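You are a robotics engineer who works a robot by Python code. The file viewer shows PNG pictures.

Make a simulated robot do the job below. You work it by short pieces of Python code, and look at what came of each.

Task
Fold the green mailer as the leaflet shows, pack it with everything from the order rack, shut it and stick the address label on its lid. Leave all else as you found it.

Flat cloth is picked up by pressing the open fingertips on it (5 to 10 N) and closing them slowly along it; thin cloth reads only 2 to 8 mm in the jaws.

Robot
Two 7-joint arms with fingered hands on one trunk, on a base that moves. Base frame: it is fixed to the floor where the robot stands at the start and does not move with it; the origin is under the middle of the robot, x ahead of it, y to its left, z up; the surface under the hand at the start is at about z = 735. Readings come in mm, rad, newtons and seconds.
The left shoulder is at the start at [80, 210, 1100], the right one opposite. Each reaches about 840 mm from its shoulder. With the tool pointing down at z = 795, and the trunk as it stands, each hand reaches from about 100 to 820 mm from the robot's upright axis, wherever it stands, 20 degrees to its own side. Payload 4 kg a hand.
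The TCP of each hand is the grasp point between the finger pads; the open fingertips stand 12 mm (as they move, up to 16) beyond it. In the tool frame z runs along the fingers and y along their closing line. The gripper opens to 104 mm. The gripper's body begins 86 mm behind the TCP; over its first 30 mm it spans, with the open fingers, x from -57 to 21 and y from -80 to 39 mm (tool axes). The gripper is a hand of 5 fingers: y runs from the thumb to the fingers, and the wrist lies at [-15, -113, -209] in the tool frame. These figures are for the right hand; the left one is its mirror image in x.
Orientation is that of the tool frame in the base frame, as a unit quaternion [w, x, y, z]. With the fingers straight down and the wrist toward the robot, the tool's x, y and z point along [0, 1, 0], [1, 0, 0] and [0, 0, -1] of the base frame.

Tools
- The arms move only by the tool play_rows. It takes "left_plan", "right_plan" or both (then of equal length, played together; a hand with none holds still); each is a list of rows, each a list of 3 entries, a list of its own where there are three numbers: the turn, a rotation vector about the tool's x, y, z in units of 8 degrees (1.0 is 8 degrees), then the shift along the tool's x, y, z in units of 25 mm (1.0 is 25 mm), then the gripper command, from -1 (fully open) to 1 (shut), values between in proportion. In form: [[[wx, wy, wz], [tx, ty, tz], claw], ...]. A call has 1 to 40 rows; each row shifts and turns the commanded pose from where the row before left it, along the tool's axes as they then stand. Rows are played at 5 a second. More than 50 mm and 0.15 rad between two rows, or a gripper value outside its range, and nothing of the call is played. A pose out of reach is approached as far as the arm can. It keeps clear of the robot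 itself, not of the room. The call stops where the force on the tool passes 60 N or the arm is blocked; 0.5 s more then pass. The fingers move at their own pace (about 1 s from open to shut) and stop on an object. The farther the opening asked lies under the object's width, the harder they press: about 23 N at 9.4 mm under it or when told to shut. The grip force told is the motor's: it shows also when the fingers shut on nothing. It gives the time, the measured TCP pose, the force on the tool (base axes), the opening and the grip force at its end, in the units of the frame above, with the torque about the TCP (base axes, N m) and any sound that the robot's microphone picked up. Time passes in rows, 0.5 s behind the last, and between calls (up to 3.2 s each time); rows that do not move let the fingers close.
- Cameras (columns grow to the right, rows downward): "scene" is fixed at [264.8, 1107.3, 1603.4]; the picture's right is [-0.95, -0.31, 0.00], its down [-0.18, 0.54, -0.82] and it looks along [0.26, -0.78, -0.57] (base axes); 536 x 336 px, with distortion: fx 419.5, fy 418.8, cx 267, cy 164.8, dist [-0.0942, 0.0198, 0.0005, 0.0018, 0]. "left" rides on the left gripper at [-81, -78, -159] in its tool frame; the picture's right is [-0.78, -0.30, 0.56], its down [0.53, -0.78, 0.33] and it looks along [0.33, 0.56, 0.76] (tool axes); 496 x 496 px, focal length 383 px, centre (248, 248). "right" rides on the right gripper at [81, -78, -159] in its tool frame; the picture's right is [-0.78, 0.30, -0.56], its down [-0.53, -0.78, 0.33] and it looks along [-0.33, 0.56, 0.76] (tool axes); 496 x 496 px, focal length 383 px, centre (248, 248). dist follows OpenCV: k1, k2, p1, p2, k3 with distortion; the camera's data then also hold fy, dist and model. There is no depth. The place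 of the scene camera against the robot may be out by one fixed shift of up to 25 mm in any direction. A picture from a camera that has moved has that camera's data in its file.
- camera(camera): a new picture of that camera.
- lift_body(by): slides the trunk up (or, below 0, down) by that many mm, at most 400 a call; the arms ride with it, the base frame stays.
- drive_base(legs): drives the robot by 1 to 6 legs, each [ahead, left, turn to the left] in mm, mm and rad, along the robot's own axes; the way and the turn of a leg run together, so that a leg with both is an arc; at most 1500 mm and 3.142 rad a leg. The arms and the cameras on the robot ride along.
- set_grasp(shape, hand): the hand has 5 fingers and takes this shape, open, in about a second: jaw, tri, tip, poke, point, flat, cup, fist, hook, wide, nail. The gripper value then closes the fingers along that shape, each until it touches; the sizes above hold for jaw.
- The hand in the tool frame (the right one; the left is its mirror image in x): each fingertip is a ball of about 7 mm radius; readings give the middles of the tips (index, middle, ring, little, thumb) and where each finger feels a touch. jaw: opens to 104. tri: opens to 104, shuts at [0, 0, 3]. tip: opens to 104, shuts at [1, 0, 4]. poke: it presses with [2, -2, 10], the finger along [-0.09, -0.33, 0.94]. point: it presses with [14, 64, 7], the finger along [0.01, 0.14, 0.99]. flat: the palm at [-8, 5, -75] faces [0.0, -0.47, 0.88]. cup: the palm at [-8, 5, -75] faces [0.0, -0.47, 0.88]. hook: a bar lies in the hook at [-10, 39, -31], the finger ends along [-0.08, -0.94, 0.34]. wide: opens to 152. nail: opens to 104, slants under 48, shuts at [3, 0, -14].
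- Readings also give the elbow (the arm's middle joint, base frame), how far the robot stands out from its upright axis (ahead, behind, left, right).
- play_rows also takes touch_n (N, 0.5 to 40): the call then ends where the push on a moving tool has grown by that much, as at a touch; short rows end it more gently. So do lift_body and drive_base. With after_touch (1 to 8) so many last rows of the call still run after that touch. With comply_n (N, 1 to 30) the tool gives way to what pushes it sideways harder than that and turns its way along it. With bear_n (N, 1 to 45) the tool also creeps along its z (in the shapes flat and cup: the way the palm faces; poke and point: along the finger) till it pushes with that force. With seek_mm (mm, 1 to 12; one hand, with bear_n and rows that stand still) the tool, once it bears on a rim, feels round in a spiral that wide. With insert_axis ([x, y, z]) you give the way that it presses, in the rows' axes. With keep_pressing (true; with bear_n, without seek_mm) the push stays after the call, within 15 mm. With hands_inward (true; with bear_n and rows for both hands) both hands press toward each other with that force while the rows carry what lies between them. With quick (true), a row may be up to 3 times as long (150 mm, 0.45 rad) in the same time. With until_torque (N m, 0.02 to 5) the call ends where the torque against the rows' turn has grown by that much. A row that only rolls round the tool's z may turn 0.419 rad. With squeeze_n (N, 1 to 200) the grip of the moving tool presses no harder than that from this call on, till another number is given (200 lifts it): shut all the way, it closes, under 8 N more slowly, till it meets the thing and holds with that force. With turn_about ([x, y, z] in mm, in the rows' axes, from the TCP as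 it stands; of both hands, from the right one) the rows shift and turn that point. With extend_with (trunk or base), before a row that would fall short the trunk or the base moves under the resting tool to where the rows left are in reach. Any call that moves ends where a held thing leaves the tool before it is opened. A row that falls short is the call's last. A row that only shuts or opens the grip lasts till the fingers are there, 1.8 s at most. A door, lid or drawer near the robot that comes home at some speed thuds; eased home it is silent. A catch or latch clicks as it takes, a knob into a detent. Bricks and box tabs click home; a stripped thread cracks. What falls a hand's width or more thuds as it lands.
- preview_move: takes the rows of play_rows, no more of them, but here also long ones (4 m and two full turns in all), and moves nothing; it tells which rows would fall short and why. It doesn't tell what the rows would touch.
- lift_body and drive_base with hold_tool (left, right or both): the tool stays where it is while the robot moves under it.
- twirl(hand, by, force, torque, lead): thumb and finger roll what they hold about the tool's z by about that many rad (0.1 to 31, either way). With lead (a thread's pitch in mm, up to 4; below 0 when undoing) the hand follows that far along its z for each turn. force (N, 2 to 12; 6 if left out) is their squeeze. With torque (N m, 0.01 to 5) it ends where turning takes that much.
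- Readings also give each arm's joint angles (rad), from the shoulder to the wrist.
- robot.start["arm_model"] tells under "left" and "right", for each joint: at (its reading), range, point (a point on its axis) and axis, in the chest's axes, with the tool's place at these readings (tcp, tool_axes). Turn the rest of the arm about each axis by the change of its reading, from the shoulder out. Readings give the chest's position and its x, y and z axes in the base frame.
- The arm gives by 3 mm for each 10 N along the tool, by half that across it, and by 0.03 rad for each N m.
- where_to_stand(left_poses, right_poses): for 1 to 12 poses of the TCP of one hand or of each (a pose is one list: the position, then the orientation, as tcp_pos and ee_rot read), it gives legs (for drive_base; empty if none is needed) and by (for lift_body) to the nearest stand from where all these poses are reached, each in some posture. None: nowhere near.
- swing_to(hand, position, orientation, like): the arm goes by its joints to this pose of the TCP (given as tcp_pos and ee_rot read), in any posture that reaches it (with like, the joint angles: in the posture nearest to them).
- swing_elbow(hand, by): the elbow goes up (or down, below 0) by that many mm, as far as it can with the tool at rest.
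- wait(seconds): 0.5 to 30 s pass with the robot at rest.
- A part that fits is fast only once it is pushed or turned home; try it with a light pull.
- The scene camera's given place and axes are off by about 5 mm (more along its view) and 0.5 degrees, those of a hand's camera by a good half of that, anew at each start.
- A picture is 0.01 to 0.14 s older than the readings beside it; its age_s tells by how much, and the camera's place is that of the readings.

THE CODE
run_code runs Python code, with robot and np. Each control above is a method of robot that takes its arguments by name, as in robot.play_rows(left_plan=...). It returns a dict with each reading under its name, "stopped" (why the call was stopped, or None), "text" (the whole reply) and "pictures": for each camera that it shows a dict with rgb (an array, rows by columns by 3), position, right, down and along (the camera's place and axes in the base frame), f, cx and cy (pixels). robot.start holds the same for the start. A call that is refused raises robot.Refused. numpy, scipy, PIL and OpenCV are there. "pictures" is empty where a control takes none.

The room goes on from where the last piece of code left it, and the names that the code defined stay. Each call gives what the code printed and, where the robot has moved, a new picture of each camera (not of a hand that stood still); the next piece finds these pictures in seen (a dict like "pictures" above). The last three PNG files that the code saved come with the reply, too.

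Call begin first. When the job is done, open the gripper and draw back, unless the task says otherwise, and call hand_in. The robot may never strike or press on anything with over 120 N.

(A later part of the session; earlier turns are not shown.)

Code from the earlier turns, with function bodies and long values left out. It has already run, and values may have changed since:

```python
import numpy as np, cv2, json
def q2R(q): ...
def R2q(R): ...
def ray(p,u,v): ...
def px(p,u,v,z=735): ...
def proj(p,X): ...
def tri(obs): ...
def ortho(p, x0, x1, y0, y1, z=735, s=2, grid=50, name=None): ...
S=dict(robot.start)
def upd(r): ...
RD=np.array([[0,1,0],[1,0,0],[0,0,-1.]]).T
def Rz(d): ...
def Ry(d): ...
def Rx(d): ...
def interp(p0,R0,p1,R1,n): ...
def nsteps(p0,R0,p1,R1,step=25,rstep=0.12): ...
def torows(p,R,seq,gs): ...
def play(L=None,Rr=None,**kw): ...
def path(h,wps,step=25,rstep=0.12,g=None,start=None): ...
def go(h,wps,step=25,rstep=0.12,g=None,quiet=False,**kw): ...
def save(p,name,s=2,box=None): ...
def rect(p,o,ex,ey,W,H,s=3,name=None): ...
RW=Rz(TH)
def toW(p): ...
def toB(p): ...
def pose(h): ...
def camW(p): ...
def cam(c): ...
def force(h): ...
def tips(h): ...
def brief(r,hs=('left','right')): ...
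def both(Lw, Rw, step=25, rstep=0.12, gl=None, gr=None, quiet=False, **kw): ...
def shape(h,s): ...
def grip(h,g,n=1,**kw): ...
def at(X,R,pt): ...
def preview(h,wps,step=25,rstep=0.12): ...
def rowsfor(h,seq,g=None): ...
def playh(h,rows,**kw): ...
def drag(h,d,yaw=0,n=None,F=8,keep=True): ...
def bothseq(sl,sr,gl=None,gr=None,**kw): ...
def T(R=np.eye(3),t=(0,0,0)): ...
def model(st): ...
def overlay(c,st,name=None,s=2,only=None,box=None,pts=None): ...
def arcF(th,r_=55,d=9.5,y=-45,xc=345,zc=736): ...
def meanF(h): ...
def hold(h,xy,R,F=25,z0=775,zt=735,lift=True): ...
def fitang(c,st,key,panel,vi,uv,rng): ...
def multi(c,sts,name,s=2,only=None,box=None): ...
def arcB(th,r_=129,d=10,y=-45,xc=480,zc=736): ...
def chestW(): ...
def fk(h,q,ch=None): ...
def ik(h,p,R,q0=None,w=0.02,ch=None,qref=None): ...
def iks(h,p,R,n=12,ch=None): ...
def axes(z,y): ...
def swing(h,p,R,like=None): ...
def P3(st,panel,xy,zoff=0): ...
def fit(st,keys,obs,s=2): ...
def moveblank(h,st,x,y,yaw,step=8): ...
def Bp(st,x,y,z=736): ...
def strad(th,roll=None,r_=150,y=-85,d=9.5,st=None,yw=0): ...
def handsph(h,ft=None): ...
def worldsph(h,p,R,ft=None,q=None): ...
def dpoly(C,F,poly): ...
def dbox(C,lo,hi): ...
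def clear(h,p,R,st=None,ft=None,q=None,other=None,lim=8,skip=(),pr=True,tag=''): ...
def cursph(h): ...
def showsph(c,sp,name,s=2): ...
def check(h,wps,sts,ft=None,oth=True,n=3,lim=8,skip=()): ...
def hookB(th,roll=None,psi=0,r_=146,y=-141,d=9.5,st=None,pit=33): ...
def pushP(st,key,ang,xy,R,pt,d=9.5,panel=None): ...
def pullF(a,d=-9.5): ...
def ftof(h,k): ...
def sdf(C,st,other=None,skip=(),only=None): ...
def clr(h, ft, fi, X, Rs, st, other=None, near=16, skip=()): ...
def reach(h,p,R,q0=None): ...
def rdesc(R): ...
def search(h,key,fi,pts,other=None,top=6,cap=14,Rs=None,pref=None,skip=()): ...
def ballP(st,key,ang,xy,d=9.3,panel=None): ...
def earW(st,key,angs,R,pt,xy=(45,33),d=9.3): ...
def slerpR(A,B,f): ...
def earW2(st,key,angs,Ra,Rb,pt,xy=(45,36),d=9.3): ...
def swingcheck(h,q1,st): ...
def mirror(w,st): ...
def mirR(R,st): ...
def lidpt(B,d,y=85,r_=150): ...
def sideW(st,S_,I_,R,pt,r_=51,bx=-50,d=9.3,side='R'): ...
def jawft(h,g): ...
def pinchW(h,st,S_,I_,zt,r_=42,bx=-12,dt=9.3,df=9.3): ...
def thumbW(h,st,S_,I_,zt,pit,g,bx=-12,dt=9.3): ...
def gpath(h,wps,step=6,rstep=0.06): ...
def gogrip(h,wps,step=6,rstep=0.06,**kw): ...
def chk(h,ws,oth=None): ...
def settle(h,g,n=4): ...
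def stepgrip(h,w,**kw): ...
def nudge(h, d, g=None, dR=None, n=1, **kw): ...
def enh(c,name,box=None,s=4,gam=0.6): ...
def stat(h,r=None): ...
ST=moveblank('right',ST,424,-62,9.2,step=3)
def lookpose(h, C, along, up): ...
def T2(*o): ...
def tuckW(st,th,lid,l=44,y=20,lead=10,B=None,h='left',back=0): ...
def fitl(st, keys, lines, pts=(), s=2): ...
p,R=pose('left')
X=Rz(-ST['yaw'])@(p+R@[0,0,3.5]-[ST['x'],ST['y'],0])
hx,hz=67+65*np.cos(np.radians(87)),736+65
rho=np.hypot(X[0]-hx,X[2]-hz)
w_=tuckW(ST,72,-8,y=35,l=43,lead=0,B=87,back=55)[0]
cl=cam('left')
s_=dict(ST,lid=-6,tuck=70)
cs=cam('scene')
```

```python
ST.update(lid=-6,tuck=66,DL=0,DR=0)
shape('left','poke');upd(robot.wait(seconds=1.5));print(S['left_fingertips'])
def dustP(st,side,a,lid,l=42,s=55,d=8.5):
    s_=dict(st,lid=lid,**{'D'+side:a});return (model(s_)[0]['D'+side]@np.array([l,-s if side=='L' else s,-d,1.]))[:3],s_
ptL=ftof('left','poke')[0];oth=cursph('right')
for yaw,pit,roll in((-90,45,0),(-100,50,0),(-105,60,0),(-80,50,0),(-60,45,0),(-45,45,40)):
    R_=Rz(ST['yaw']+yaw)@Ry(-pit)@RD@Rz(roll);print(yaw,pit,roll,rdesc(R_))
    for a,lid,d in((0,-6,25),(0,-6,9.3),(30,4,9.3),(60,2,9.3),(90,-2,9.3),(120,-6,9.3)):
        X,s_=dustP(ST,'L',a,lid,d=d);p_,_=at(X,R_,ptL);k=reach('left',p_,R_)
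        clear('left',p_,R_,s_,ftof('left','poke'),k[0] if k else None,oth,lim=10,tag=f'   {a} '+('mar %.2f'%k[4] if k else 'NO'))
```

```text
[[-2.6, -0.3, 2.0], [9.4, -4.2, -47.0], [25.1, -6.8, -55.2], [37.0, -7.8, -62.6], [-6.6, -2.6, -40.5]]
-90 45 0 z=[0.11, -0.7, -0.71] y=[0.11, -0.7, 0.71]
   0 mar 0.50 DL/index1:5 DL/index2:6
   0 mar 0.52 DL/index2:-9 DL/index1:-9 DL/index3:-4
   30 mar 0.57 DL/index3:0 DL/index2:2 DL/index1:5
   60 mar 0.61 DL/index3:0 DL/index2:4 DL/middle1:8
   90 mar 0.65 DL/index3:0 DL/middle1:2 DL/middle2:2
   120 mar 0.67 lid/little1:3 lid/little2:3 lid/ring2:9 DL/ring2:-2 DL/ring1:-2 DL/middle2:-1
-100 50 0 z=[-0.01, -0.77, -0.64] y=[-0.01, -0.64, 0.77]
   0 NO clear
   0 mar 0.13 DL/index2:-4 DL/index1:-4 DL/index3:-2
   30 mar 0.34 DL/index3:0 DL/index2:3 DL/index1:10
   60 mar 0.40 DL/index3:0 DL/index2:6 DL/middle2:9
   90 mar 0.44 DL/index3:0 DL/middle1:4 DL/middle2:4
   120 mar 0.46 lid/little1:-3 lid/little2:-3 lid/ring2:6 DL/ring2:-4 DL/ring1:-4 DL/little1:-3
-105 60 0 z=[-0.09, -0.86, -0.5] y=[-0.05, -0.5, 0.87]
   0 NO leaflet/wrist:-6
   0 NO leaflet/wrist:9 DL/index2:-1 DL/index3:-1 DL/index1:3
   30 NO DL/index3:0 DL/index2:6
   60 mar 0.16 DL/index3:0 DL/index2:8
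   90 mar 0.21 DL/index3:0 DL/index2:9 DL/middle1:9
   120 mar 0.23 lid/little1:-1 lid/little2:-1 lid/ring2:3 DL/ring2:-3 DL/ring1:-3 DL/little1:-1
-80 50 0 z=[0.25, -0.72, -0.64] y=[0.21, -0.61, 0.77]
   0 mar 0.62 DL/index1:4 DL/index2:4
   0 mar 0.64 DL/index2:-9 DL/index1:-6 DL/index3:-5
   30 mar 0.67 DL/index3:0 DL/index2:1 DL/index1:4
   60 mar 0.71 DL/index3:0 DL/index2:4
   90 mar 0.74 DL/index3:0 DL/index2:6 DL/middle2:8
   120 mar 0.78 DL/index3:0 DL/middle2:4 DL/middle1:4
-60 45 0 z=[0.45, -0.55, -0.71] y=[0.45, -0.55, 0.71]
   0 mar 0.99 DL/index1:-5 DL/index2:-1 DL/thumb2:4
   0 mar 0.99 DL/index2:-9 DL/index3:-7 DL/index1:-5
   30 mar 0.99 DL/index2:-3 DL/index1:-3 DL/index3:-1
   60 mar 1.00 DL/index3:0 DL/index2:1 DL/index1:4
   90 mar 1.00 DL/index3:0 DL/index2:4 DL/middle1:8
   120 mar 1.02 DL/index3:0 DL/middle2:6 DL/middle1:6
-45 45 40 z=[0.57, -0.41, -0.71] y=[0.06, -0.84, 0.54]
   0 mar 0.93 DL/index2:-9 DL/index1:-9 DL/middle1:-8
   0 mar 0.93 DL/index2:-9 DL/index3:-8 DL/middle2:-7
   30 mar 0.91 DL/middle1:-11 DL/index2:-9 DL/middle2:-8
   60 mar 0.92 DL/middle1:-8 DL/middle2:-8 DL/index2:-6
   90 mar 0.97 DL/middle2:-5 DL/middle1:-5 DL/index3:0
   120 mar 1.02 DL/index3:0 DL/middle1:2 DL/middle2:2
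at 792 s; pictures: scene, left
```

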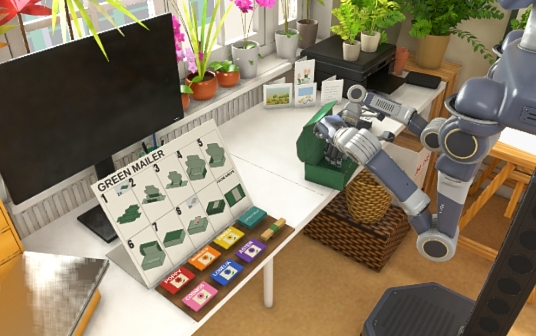

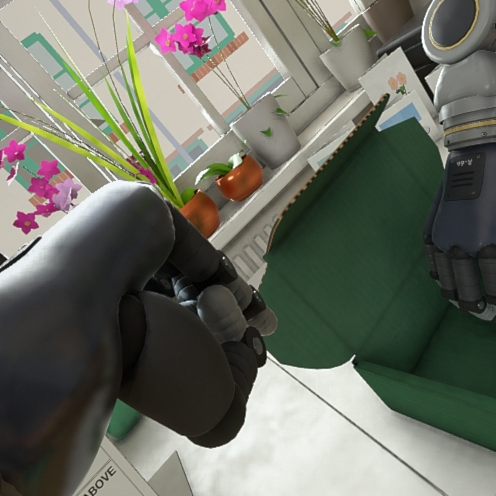

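```python
RA=Rz(ST['yaw']-92)@Ry(-52)@RD;RB=Rz(ST['yaw']-65)@Ry(-48)@RD
def dustW(st,side,a,lid,l=42,s=55,d=8.5,h='left'):
    X,s_=dustP(st,side,a,lid,l,s,d);R_=slerpR(RA,RB,np.clip((a-20)/100,0,1));return at(X,R_,ptL),s_
ws=[dustW(ST,'L',0,-6,l=85,d=5),dustW(ST,'L',0,-6,l=75,d=28),dustW(ST,'L',0,-6,l=43,d=26),dustW(ST,'L',0,-6,l=43,d=14),dustW(ST,'L',15,0,l=42),dustW(ST,'L',30,4,l=41),dustW(ST,'L',45,5,l=40),dustW(ST,'L',60,4,l=40)]
w=[x[0] for x in ws]
check('left',w,[x[1] for x in ws],lim=12);preview('left',w)
r=go('left',w[:3],step=15,quiet=True)
for k in range(3,8):r=go('left',[w[k]],step=5,quiet=True);stat('left',r);print(S['left_touch'] if r.get('left_touch') else None)
cl=cam('left');overlay(cl,ws[-1][1],'a.png');cs=cam('scene');save(cs,'b.png',5,box=(270,50,430,200))
```

```text
0 [479.1 135.8 855.6] err 0 mar 0.34 clear
1 [503.1 129.5 852. ] err 0 mar 0.20 clear
2 [506.3  97.6 852.3] err 0 mar 0.29 DL/index1:10 DL/index2:10
3 [494.6  95.7 854.2] err 0 mar 0.39 DL/index2:-1 DL/index1:0 DL/index3:1
4 [472.7  91.9 857.1] err 0 mar 0.44 DL/index2:-1 DL/index3:0 DL/index1:2
5 [458.9  86.8 856.8] err 0 mar 0.52 DL/index3:0 DL/index2:2 DL/index1:7
6 [449.6  79.8 856.3] err 0 mar 0.61 DL/index3:0 DL/index2:4 DL/index1:10
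7 [443.3  71.9 856.6] err 0 mar 0.69 DL/index3:1 DL/index2:5
every row is in reach
left p [495.3  94.6 853.7] w 0.0 ff 0.1 F [-0.   0.1 -0.3] []
[[-10.0, 9.0, -19.6], None, None, None, None]
left p [471.7  92.  858.4] w 0.0 ff 0.0 F [ 0.7  0.2 -1. ] []
[[-8.5, 7.7, -15.5], None, None, None, None]
left p [459.9  88.3 857.9] w 0.0 ff 0.0 F [ 1.2  1.  -0.3] []
[[-8.6, 0.9, 4.6], None, None, None, None]
left p [449.   79.  856.1] w 0.0 ff 0.1 F [ 2.2  2.9 -0.3] []
[[-6.3, 2.0, 8.8], None, None, None, None]
left p [443.2  72.7 856.6] w 0.0 ff 0.0 F [ 2.3  3.6 -0.6] []
[[-4.9, 3.4, 11.1], None, None, None, None]
at 801 s; pictures: scene, left, a.png, b.png
```

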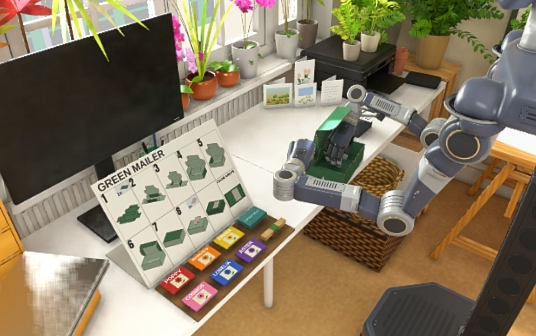

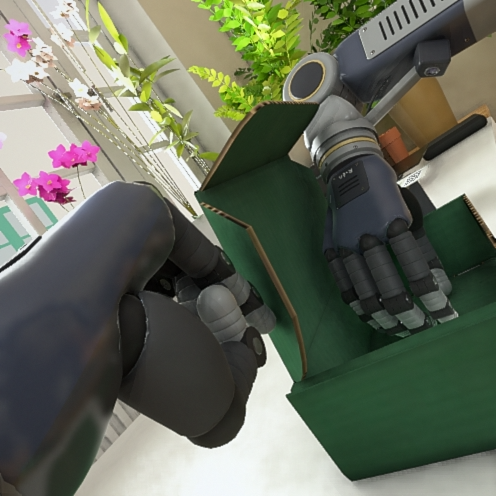

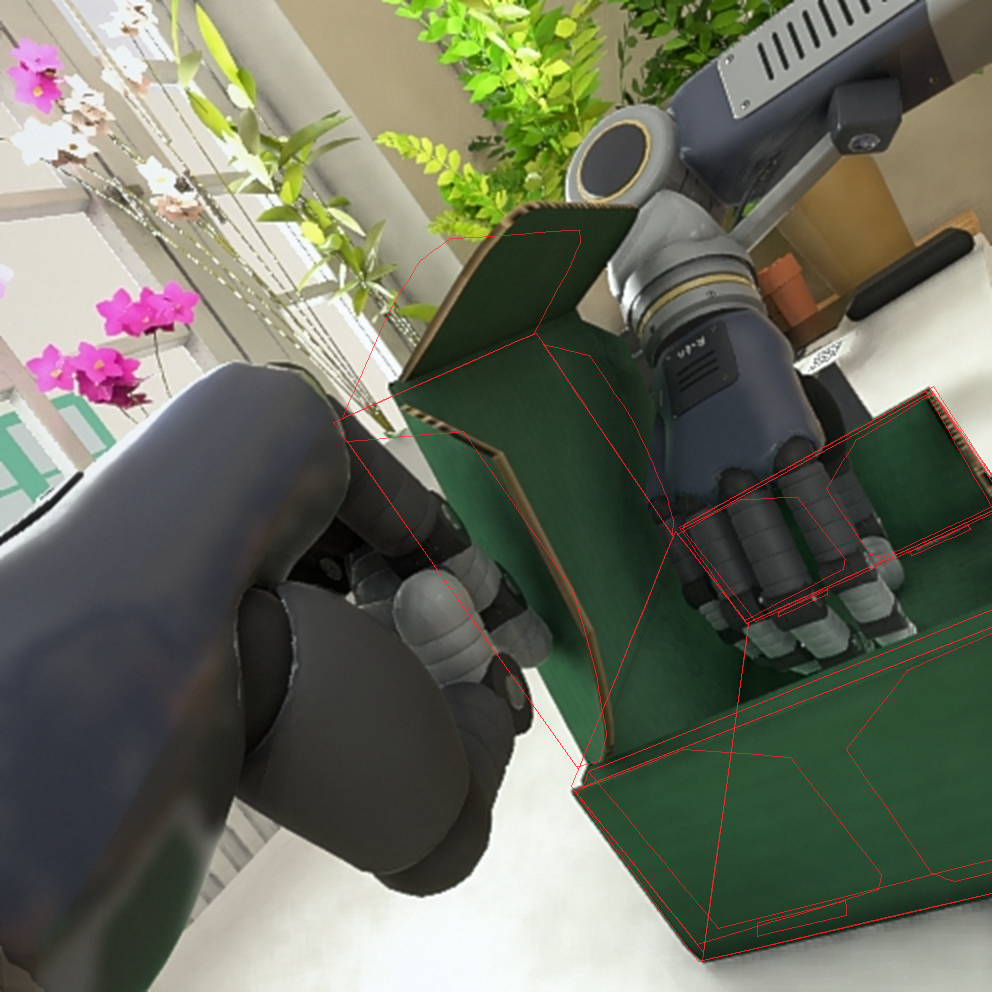

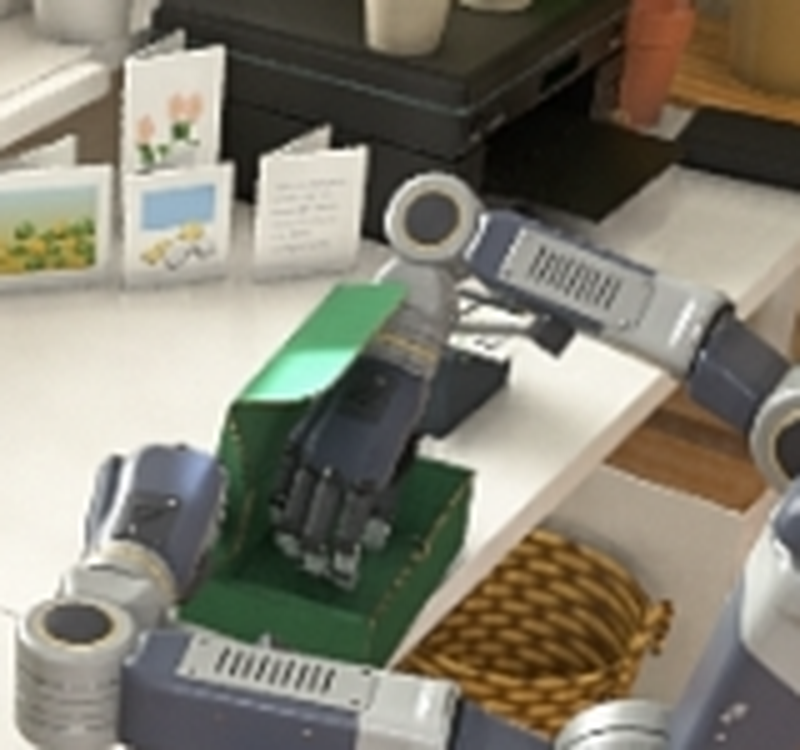

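```python
s_=fit(dict(ws[-1][1]),['lid','DL','B'],[(cl,'lid',(129,97),(391,384)),(cl,'DL',(56,-104),(497,456)),(cl,'DL',(56,-58),(594,634)),(cl,'lid',(129,-97),(573,310))])
print(np.linalg.inv(model(s_)[0]['DL'])@np.r_[tips('left')[0],1],force('right'))
overlay(cl,s_,'a.png');clear('right',*pose('right'),s_,lim=10)
```

```text
{'lid': 13.3, 'DL': 46.2, 'B': 87.8} res [-0.1, 0.4, 1.9, -1.9, -3.1, 0.2, 0.4, -0.1]
[ 33.5 -59.3  -7.8   1. ] [ 0.  -0.9 21.8]
 table/index3:3 table/middle3:4 table/thumb3:4 base/index3:2 base/middle3:2 base/thumb3:2 FR/thumb1:8 FR/thumb2:10 tuck/wrist:-9 SR/thumb1:10 bR/thumb1:3 bR/thumb2:5 IR/thumb1:3 IR/thumb2:5
at 801 s; pictures: a.png
```

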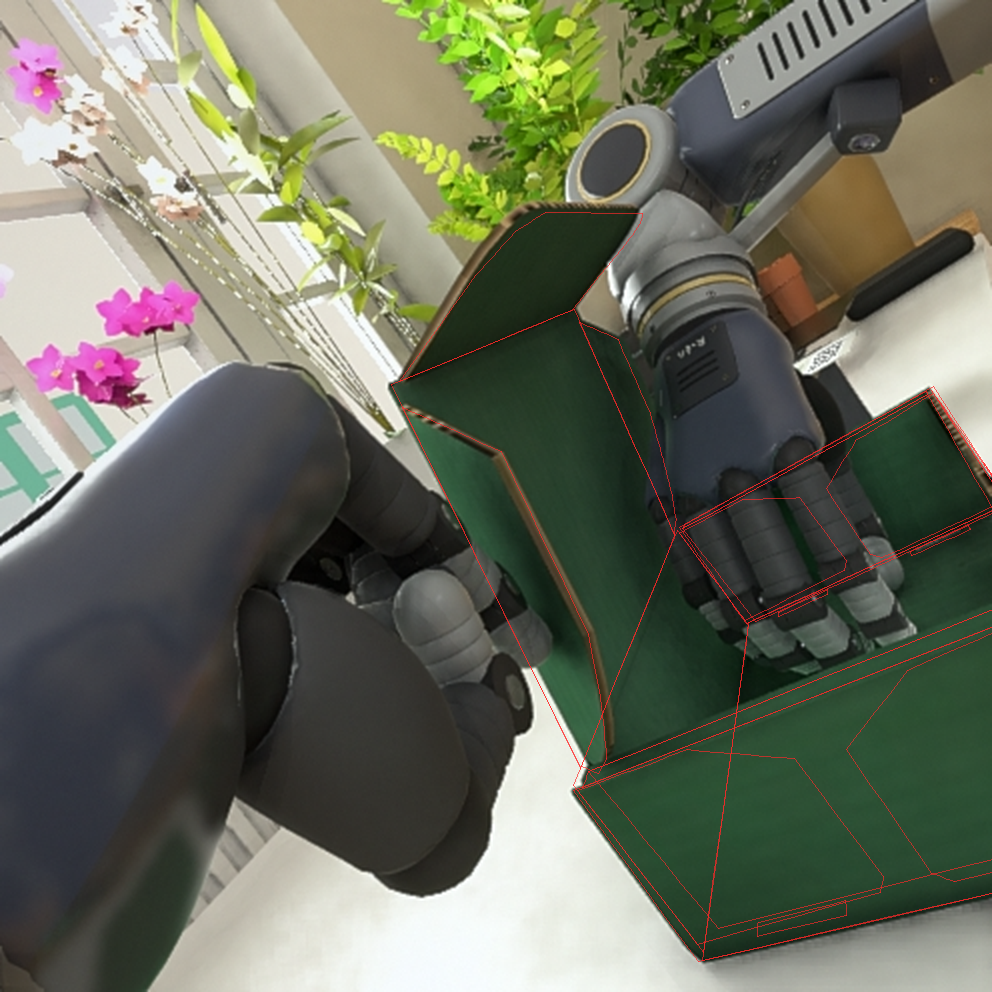

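```python
ST.update(B=88)
ws=[dustW(ST,'L',a,lid,l=l_,d=7.8) for a,lid,l_ in((58,12,38),(72,10,40),(86,7,41),(100,4,41))]
w=[x[0] for x in ws];check('left',w,[x[1] for x in ws],lim=8,n=1)
for k in range(4):r=go('left',[w[k]],step=5,quiet=True);stat('left',r)
cl=cam('left');overlay(cl,ws[-1][1],'a.png')
```

```text
0 [436.5  70.2 851.5] err 0 mar 0.56 DL/index3:0 DL/index2:5
1 [431.7  62.5 851.7] err 0 mar 0.69 DL/index3:0 DL/index2:5
2 [430.9  53.2 853.5] err 0 mar 0.80 DL/index3:-1 DL/index2:5
3 [433.6  43.5 855.8] err 0 mar 0.89 DL/index3:-1 DL/index2:5 DL/middle2:6
left p [437.4  71.1 852.3] w 0.0 ff 0.1 F [1.  1.2 1.5] []
left p [431.   61.  851.4] w 0.0 ff 0.0 F [0.5 1.6 0. ] []
left p [430.8  54.7 852.1] w 0.0 ff 0.1 F [ 0.7  2.4 -0.6] []
left p [433.7  42.  856.1] w 0.0 ff 0.0 F [0.3 3.2 0.1] []
at 805 s; pictures: scene, left, a.png
```

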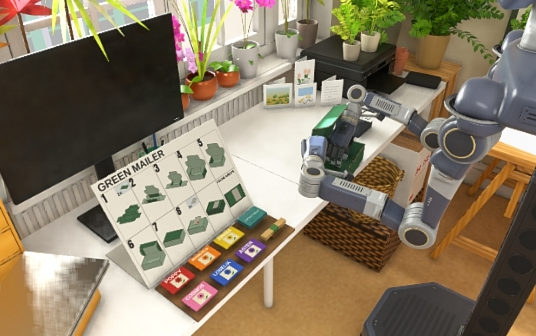

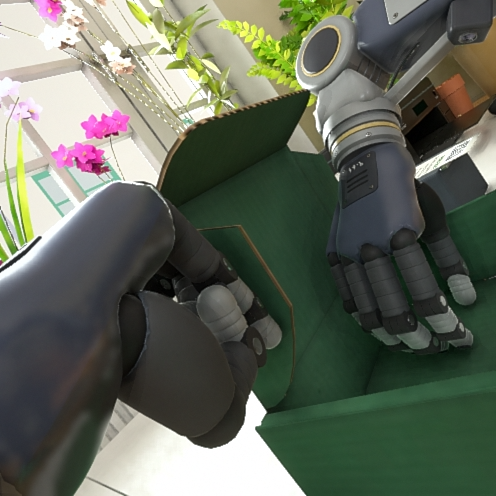

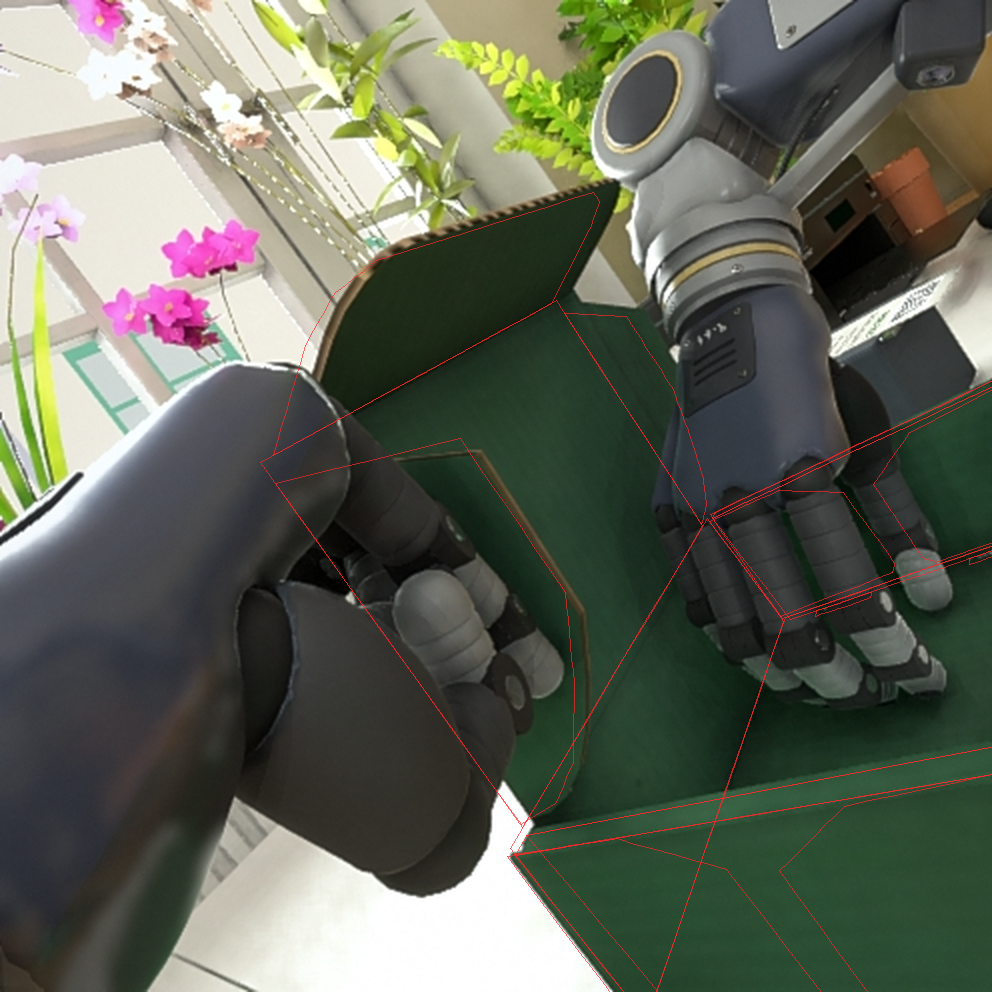

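```python
ws=[dustW(ST,'L',a,lid,l=l_,d=7.8) for a,lid,l_ in((111,5,41),(122,3,42))]
w=[x[0] for x in ws];check('left',w,[x[1] for x in ws],lim=8,n=1)
for k in range(2):r=go('left',[w[k]],step=4,quiet=True);stat('left',r)
cl0=cam('left');overlay(cl0,ws[-1][1],'a.png');tp0=tips('left')[0]
wb=[dustW(ST,'L',a,3,l=42,d=7.8)[0] for a in(108,95,82,70)]
r=go('left',wb,step=6,quiet=True)
p,R=pose('left');r=go('left',[(p+[-25,25,10],R),([370,90,900],Rz(-50)@Ry(-35)@RD)],step=12,quiet=True)
cl=cam('left');multi(cl,[dict(ST,lid=2,DL=a) for a in(80,90)],'b.png',only=['lid','DL','tuck','bL'])
```

```text
0 [434.4  35.5 855.1] err 0 mar 0.84 DL/middle2:3 DL/middle1:3 DL/index3:8
1 [438.7  27.9 856.6] err 0 mar 0.93 DL/middle2:2 DL/middle1:2 DL/ring2:7
left p [433.6  35.2 856.2] w 0.0 ff 0.0 F [0.5 1.7 0.1] []
left p [438.3  29.  854.9] w 0.0 ff 0.1 F [-0.8  2.2  0.6] []
at 812 s; pictures: scene, left, a.png, b.png
```

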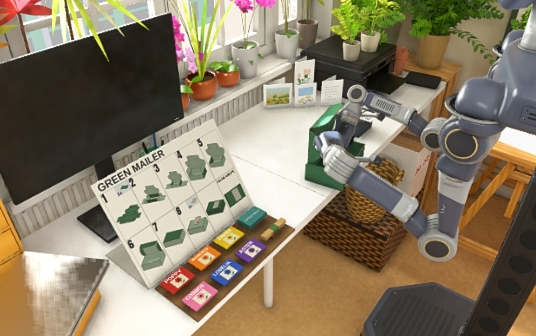

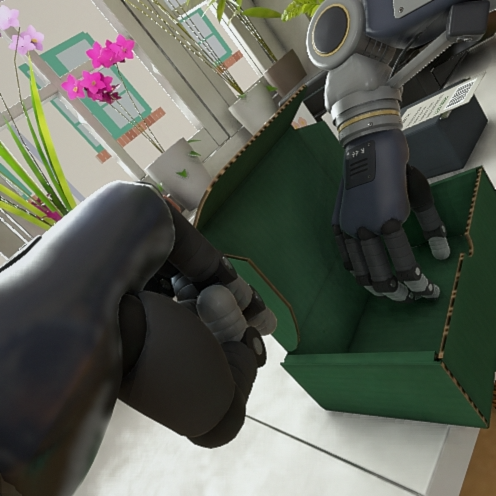

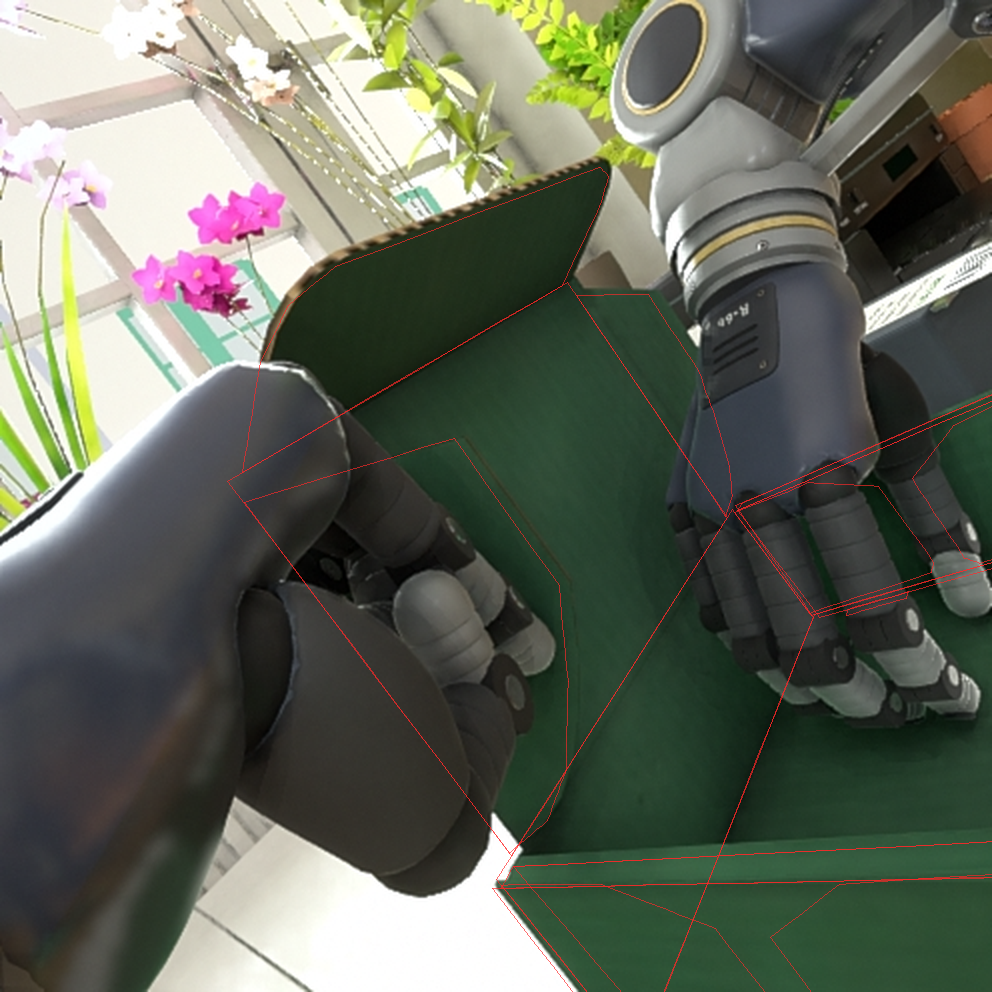

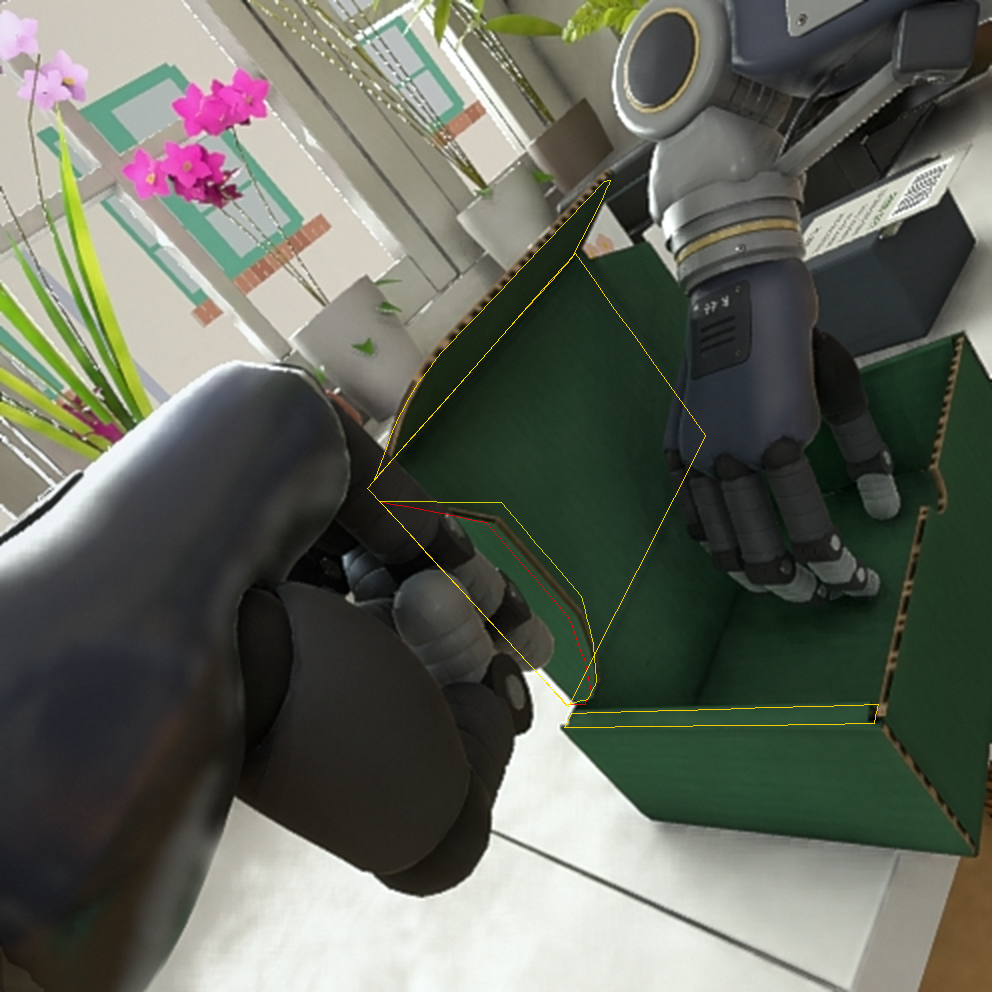

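```python
ST.update(lid=3,DL=83)
w=[dustW(ST,'L',70,3,l=42,d=12)[0]]+[dustW(ST,'L',a,lid,l=42,d=7.8)[0] for a,lid in((85,3),(100,3),(115,3),(127,2))]
r=go('left',w[:1],step=12,quiet=True);r=go('left',w[1:],step=5,quiet=True);stat('left',r)
r=go('left',wb,step=6,quiet=True)
p,R=pose('left');r=go('left',[(p+[-25,25,10],R),([330,60,900],Rz(-30)@Ry(-35)@RD)],step=12,quiet=True)
cl=cam('left');multi(cl,[dict(ST,lid=2,DL=a) for a in(80,90)],'b.png',only=['lid','DL','tuck','bL'])
```

```text
left p [441.   24.1 857. ] w 0.0 ff 0.0 F [-1.9  3.8 -0.1] []
at 822 s; pictures: scene, left, b.png
```

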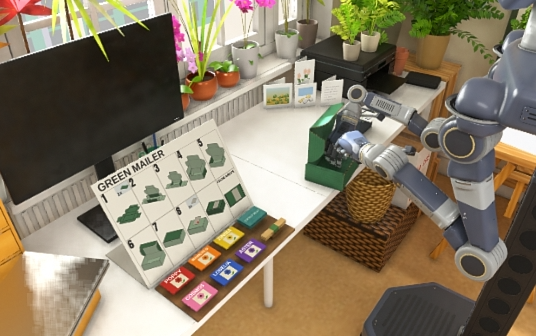

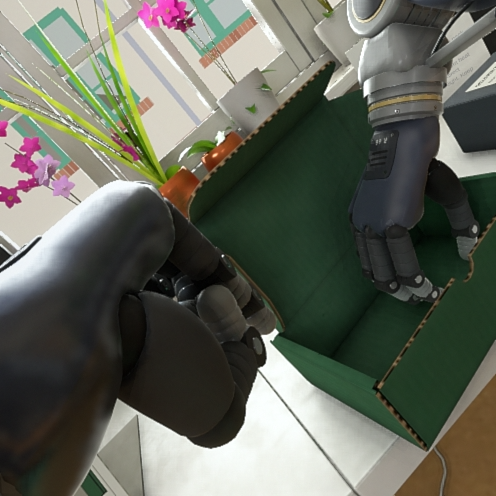

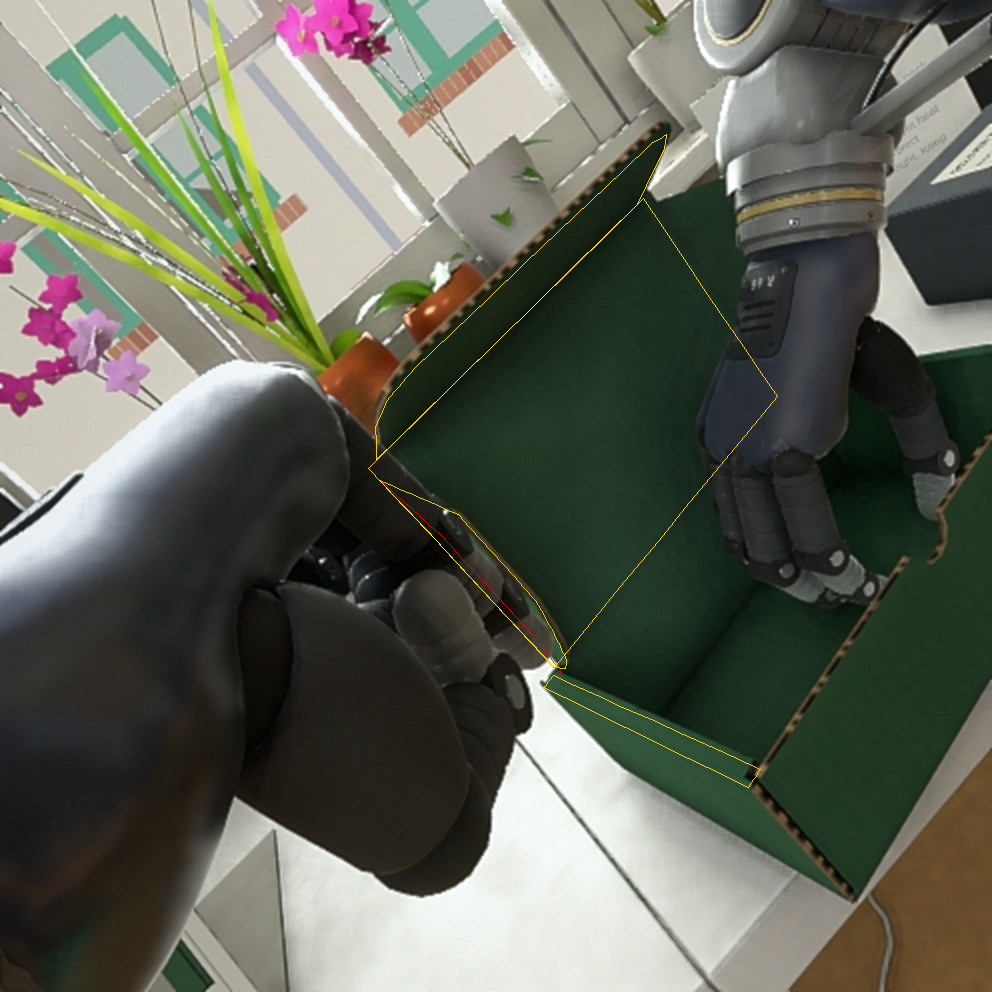

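```python
ST.update(DL=90,lid=3,tuck=64)
r=go('left',[([310,190,900],Rz(-45)@Ry(-25)@RD)],step=20,quiet=True)
p,R=pose('right')
r=go('right',[(p+[0,0,12],R)],step=3,quiet=True)
R1=Rz(ST['yaw']+90)@RD;pg=Bp(ST,-25,-104.5,772)
w=[(p+[-12,0,75],R),(pg+[0,0,55],R1),(pg,R1)]
check('right',w,ST,skip=('base',),lim=12)
r=go('right',w[:2],step=12,quiet=True)
shape('right','tri');grip('right',0.3,2);upd(robot.wait(seconds=1));print(S['right_fingertips'])
cl=cam('left');overlay(cl,ST,'a.png');cr=cam('right');overlay(cr,ST,'b.png')
```

```text
0 [ 410.4 -105.   824.7] err 0 mar 0.70 tuck/wrist:-5 bR/thumb2:9 IR/thumb2:9 IR/thumb3:11 tuck/palm:-13
1 [ 415.5 -168.2  827. ] err 0 mar 0.60 tuck/palm:-12
2 [ 415.5 -168.2  772. ] err 0 mar 0.64 clear
[[9.3, 25.2, 3.6], [-9.2, 25.0, 3.5], [-24.9, -6.8, -54.9], [-36.1, -8.1, -61.1], [0.1, -26.2, 2.6]]
at 832 s; pictures: scene, right, left, a.png, b.png
```

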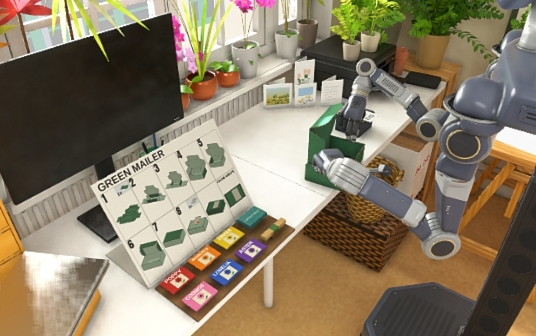

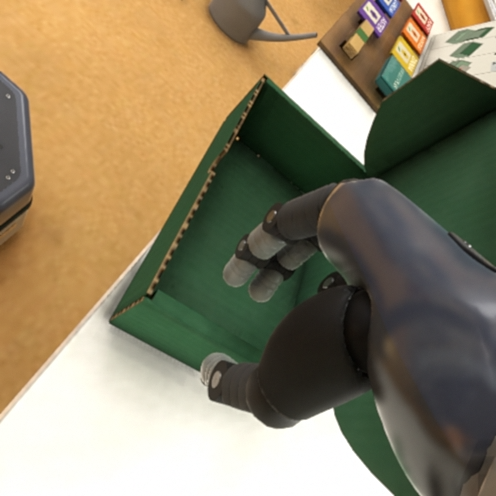

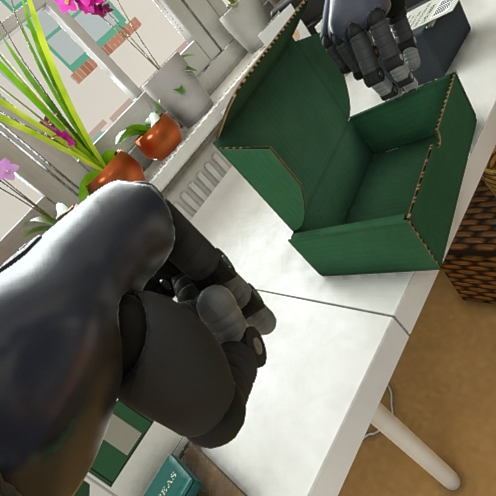

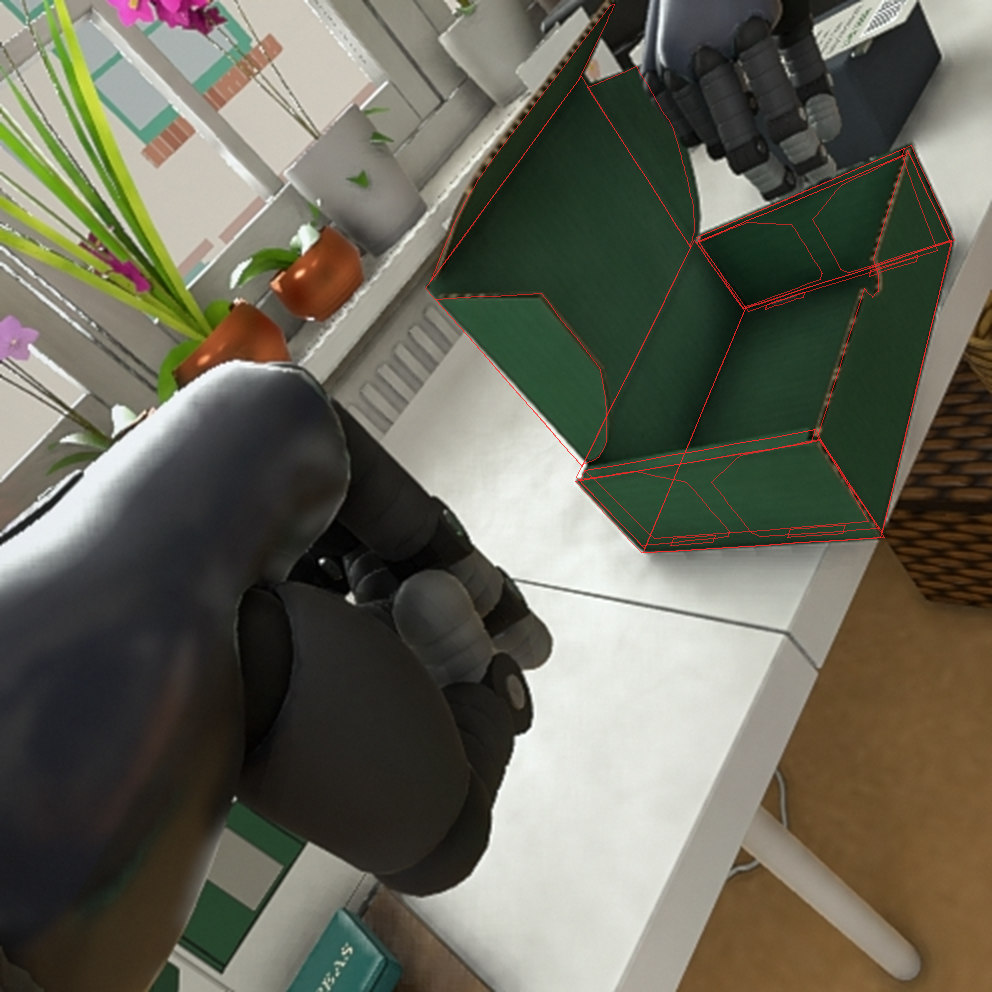

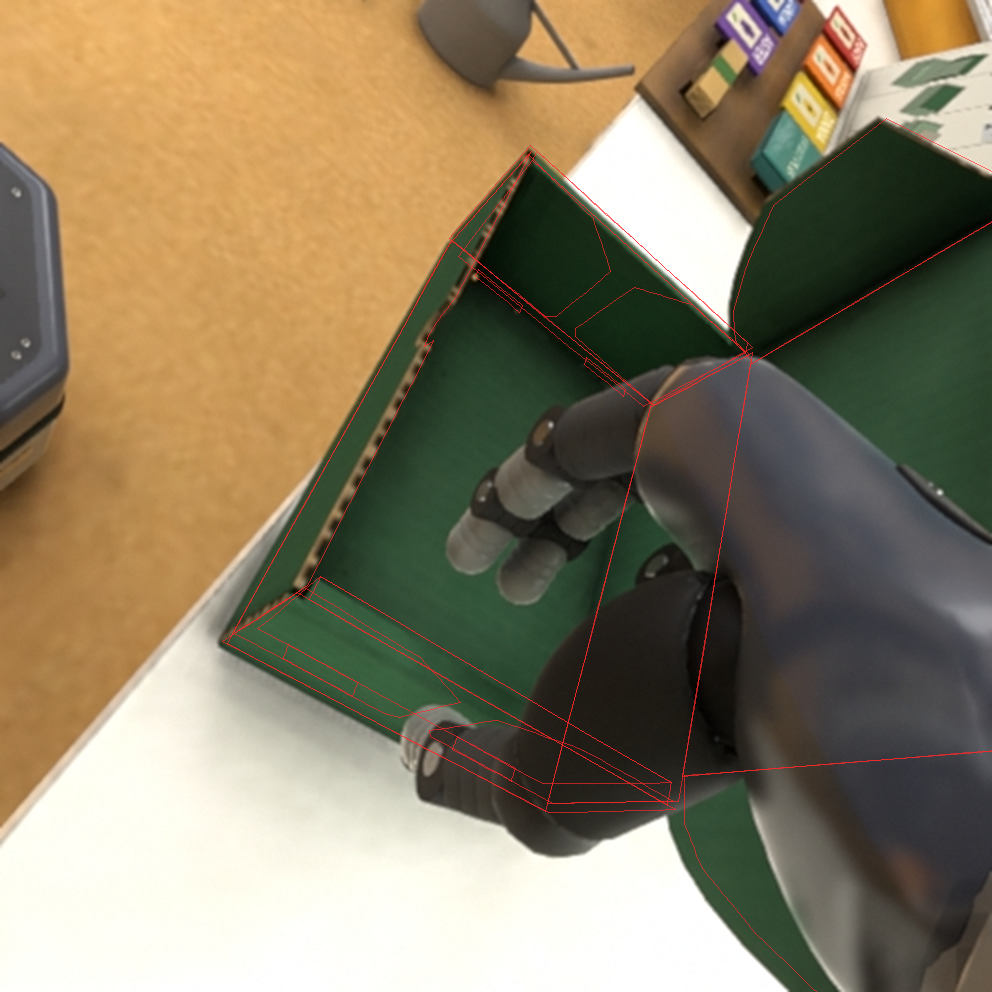

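```python
r=go('right',[(Bp(ST,-25,-104.5,775),R1)],step=8,quiet=True)
r=grip('right',1,3,squeeze_n=15);r=grip('right',1,3);stat('right',r);print(S['right_fingertips'],S['right_touch'])
r=go('left',[([300,250,920],Rz(-45)@Ry(-25)@RD)],step=20,quiet=True)
ST=moveblank('right',ST,447,10,-8.0,step=6)
r=grip('right',0.3,3);stat('right',r)
cl=cam('left');overlay(cl,ST,'a.png');cr=cam('right');overlay(cr,ST,'b.png')
```

```text
right p [ 416.  -168.7  773.7] w 3.8 ff 14.9 F [-0.6  0.4  0.9] []
[[9.8, 8.4, 4.1], [-8.0, 8.3, 4.2], [-24.0, -6.6, -63.9], [-35.5, -6.7, -69.7], [-0.2, -10.5, 2.7]] [[8.9, 3.4, 4.5], [-7.4, 3.8, 4.2], None, None, [0.3, -6.0, 3.4]]
t=840.7 stopped=None
 right: p=[408.3 -90.1 773.9] z=[-0.01, -0.01, -1.0] y=[0.14, 0.99, -0.01] F=[ 0.1 -0.3 -0.5] w=2.6 ff=14.5 elbow=[ 121.7 -217.   886.3] j=[0.01, 0.52, -0.06, 1.31, 0.66, -1.66, -1.27]
  >> right_touch: [[9.3, 4.0, 4.3], [-7.7, 1.9, 4.0], -, -, [0.9, -7.1, 2.7]]
right p [408.7 -90.5 773.4] w 35.8 ff 0.1 F [ 0.7  0.2 -0.5] []
at 843 s; pictures: scene, right, left, a.png, b.png
```

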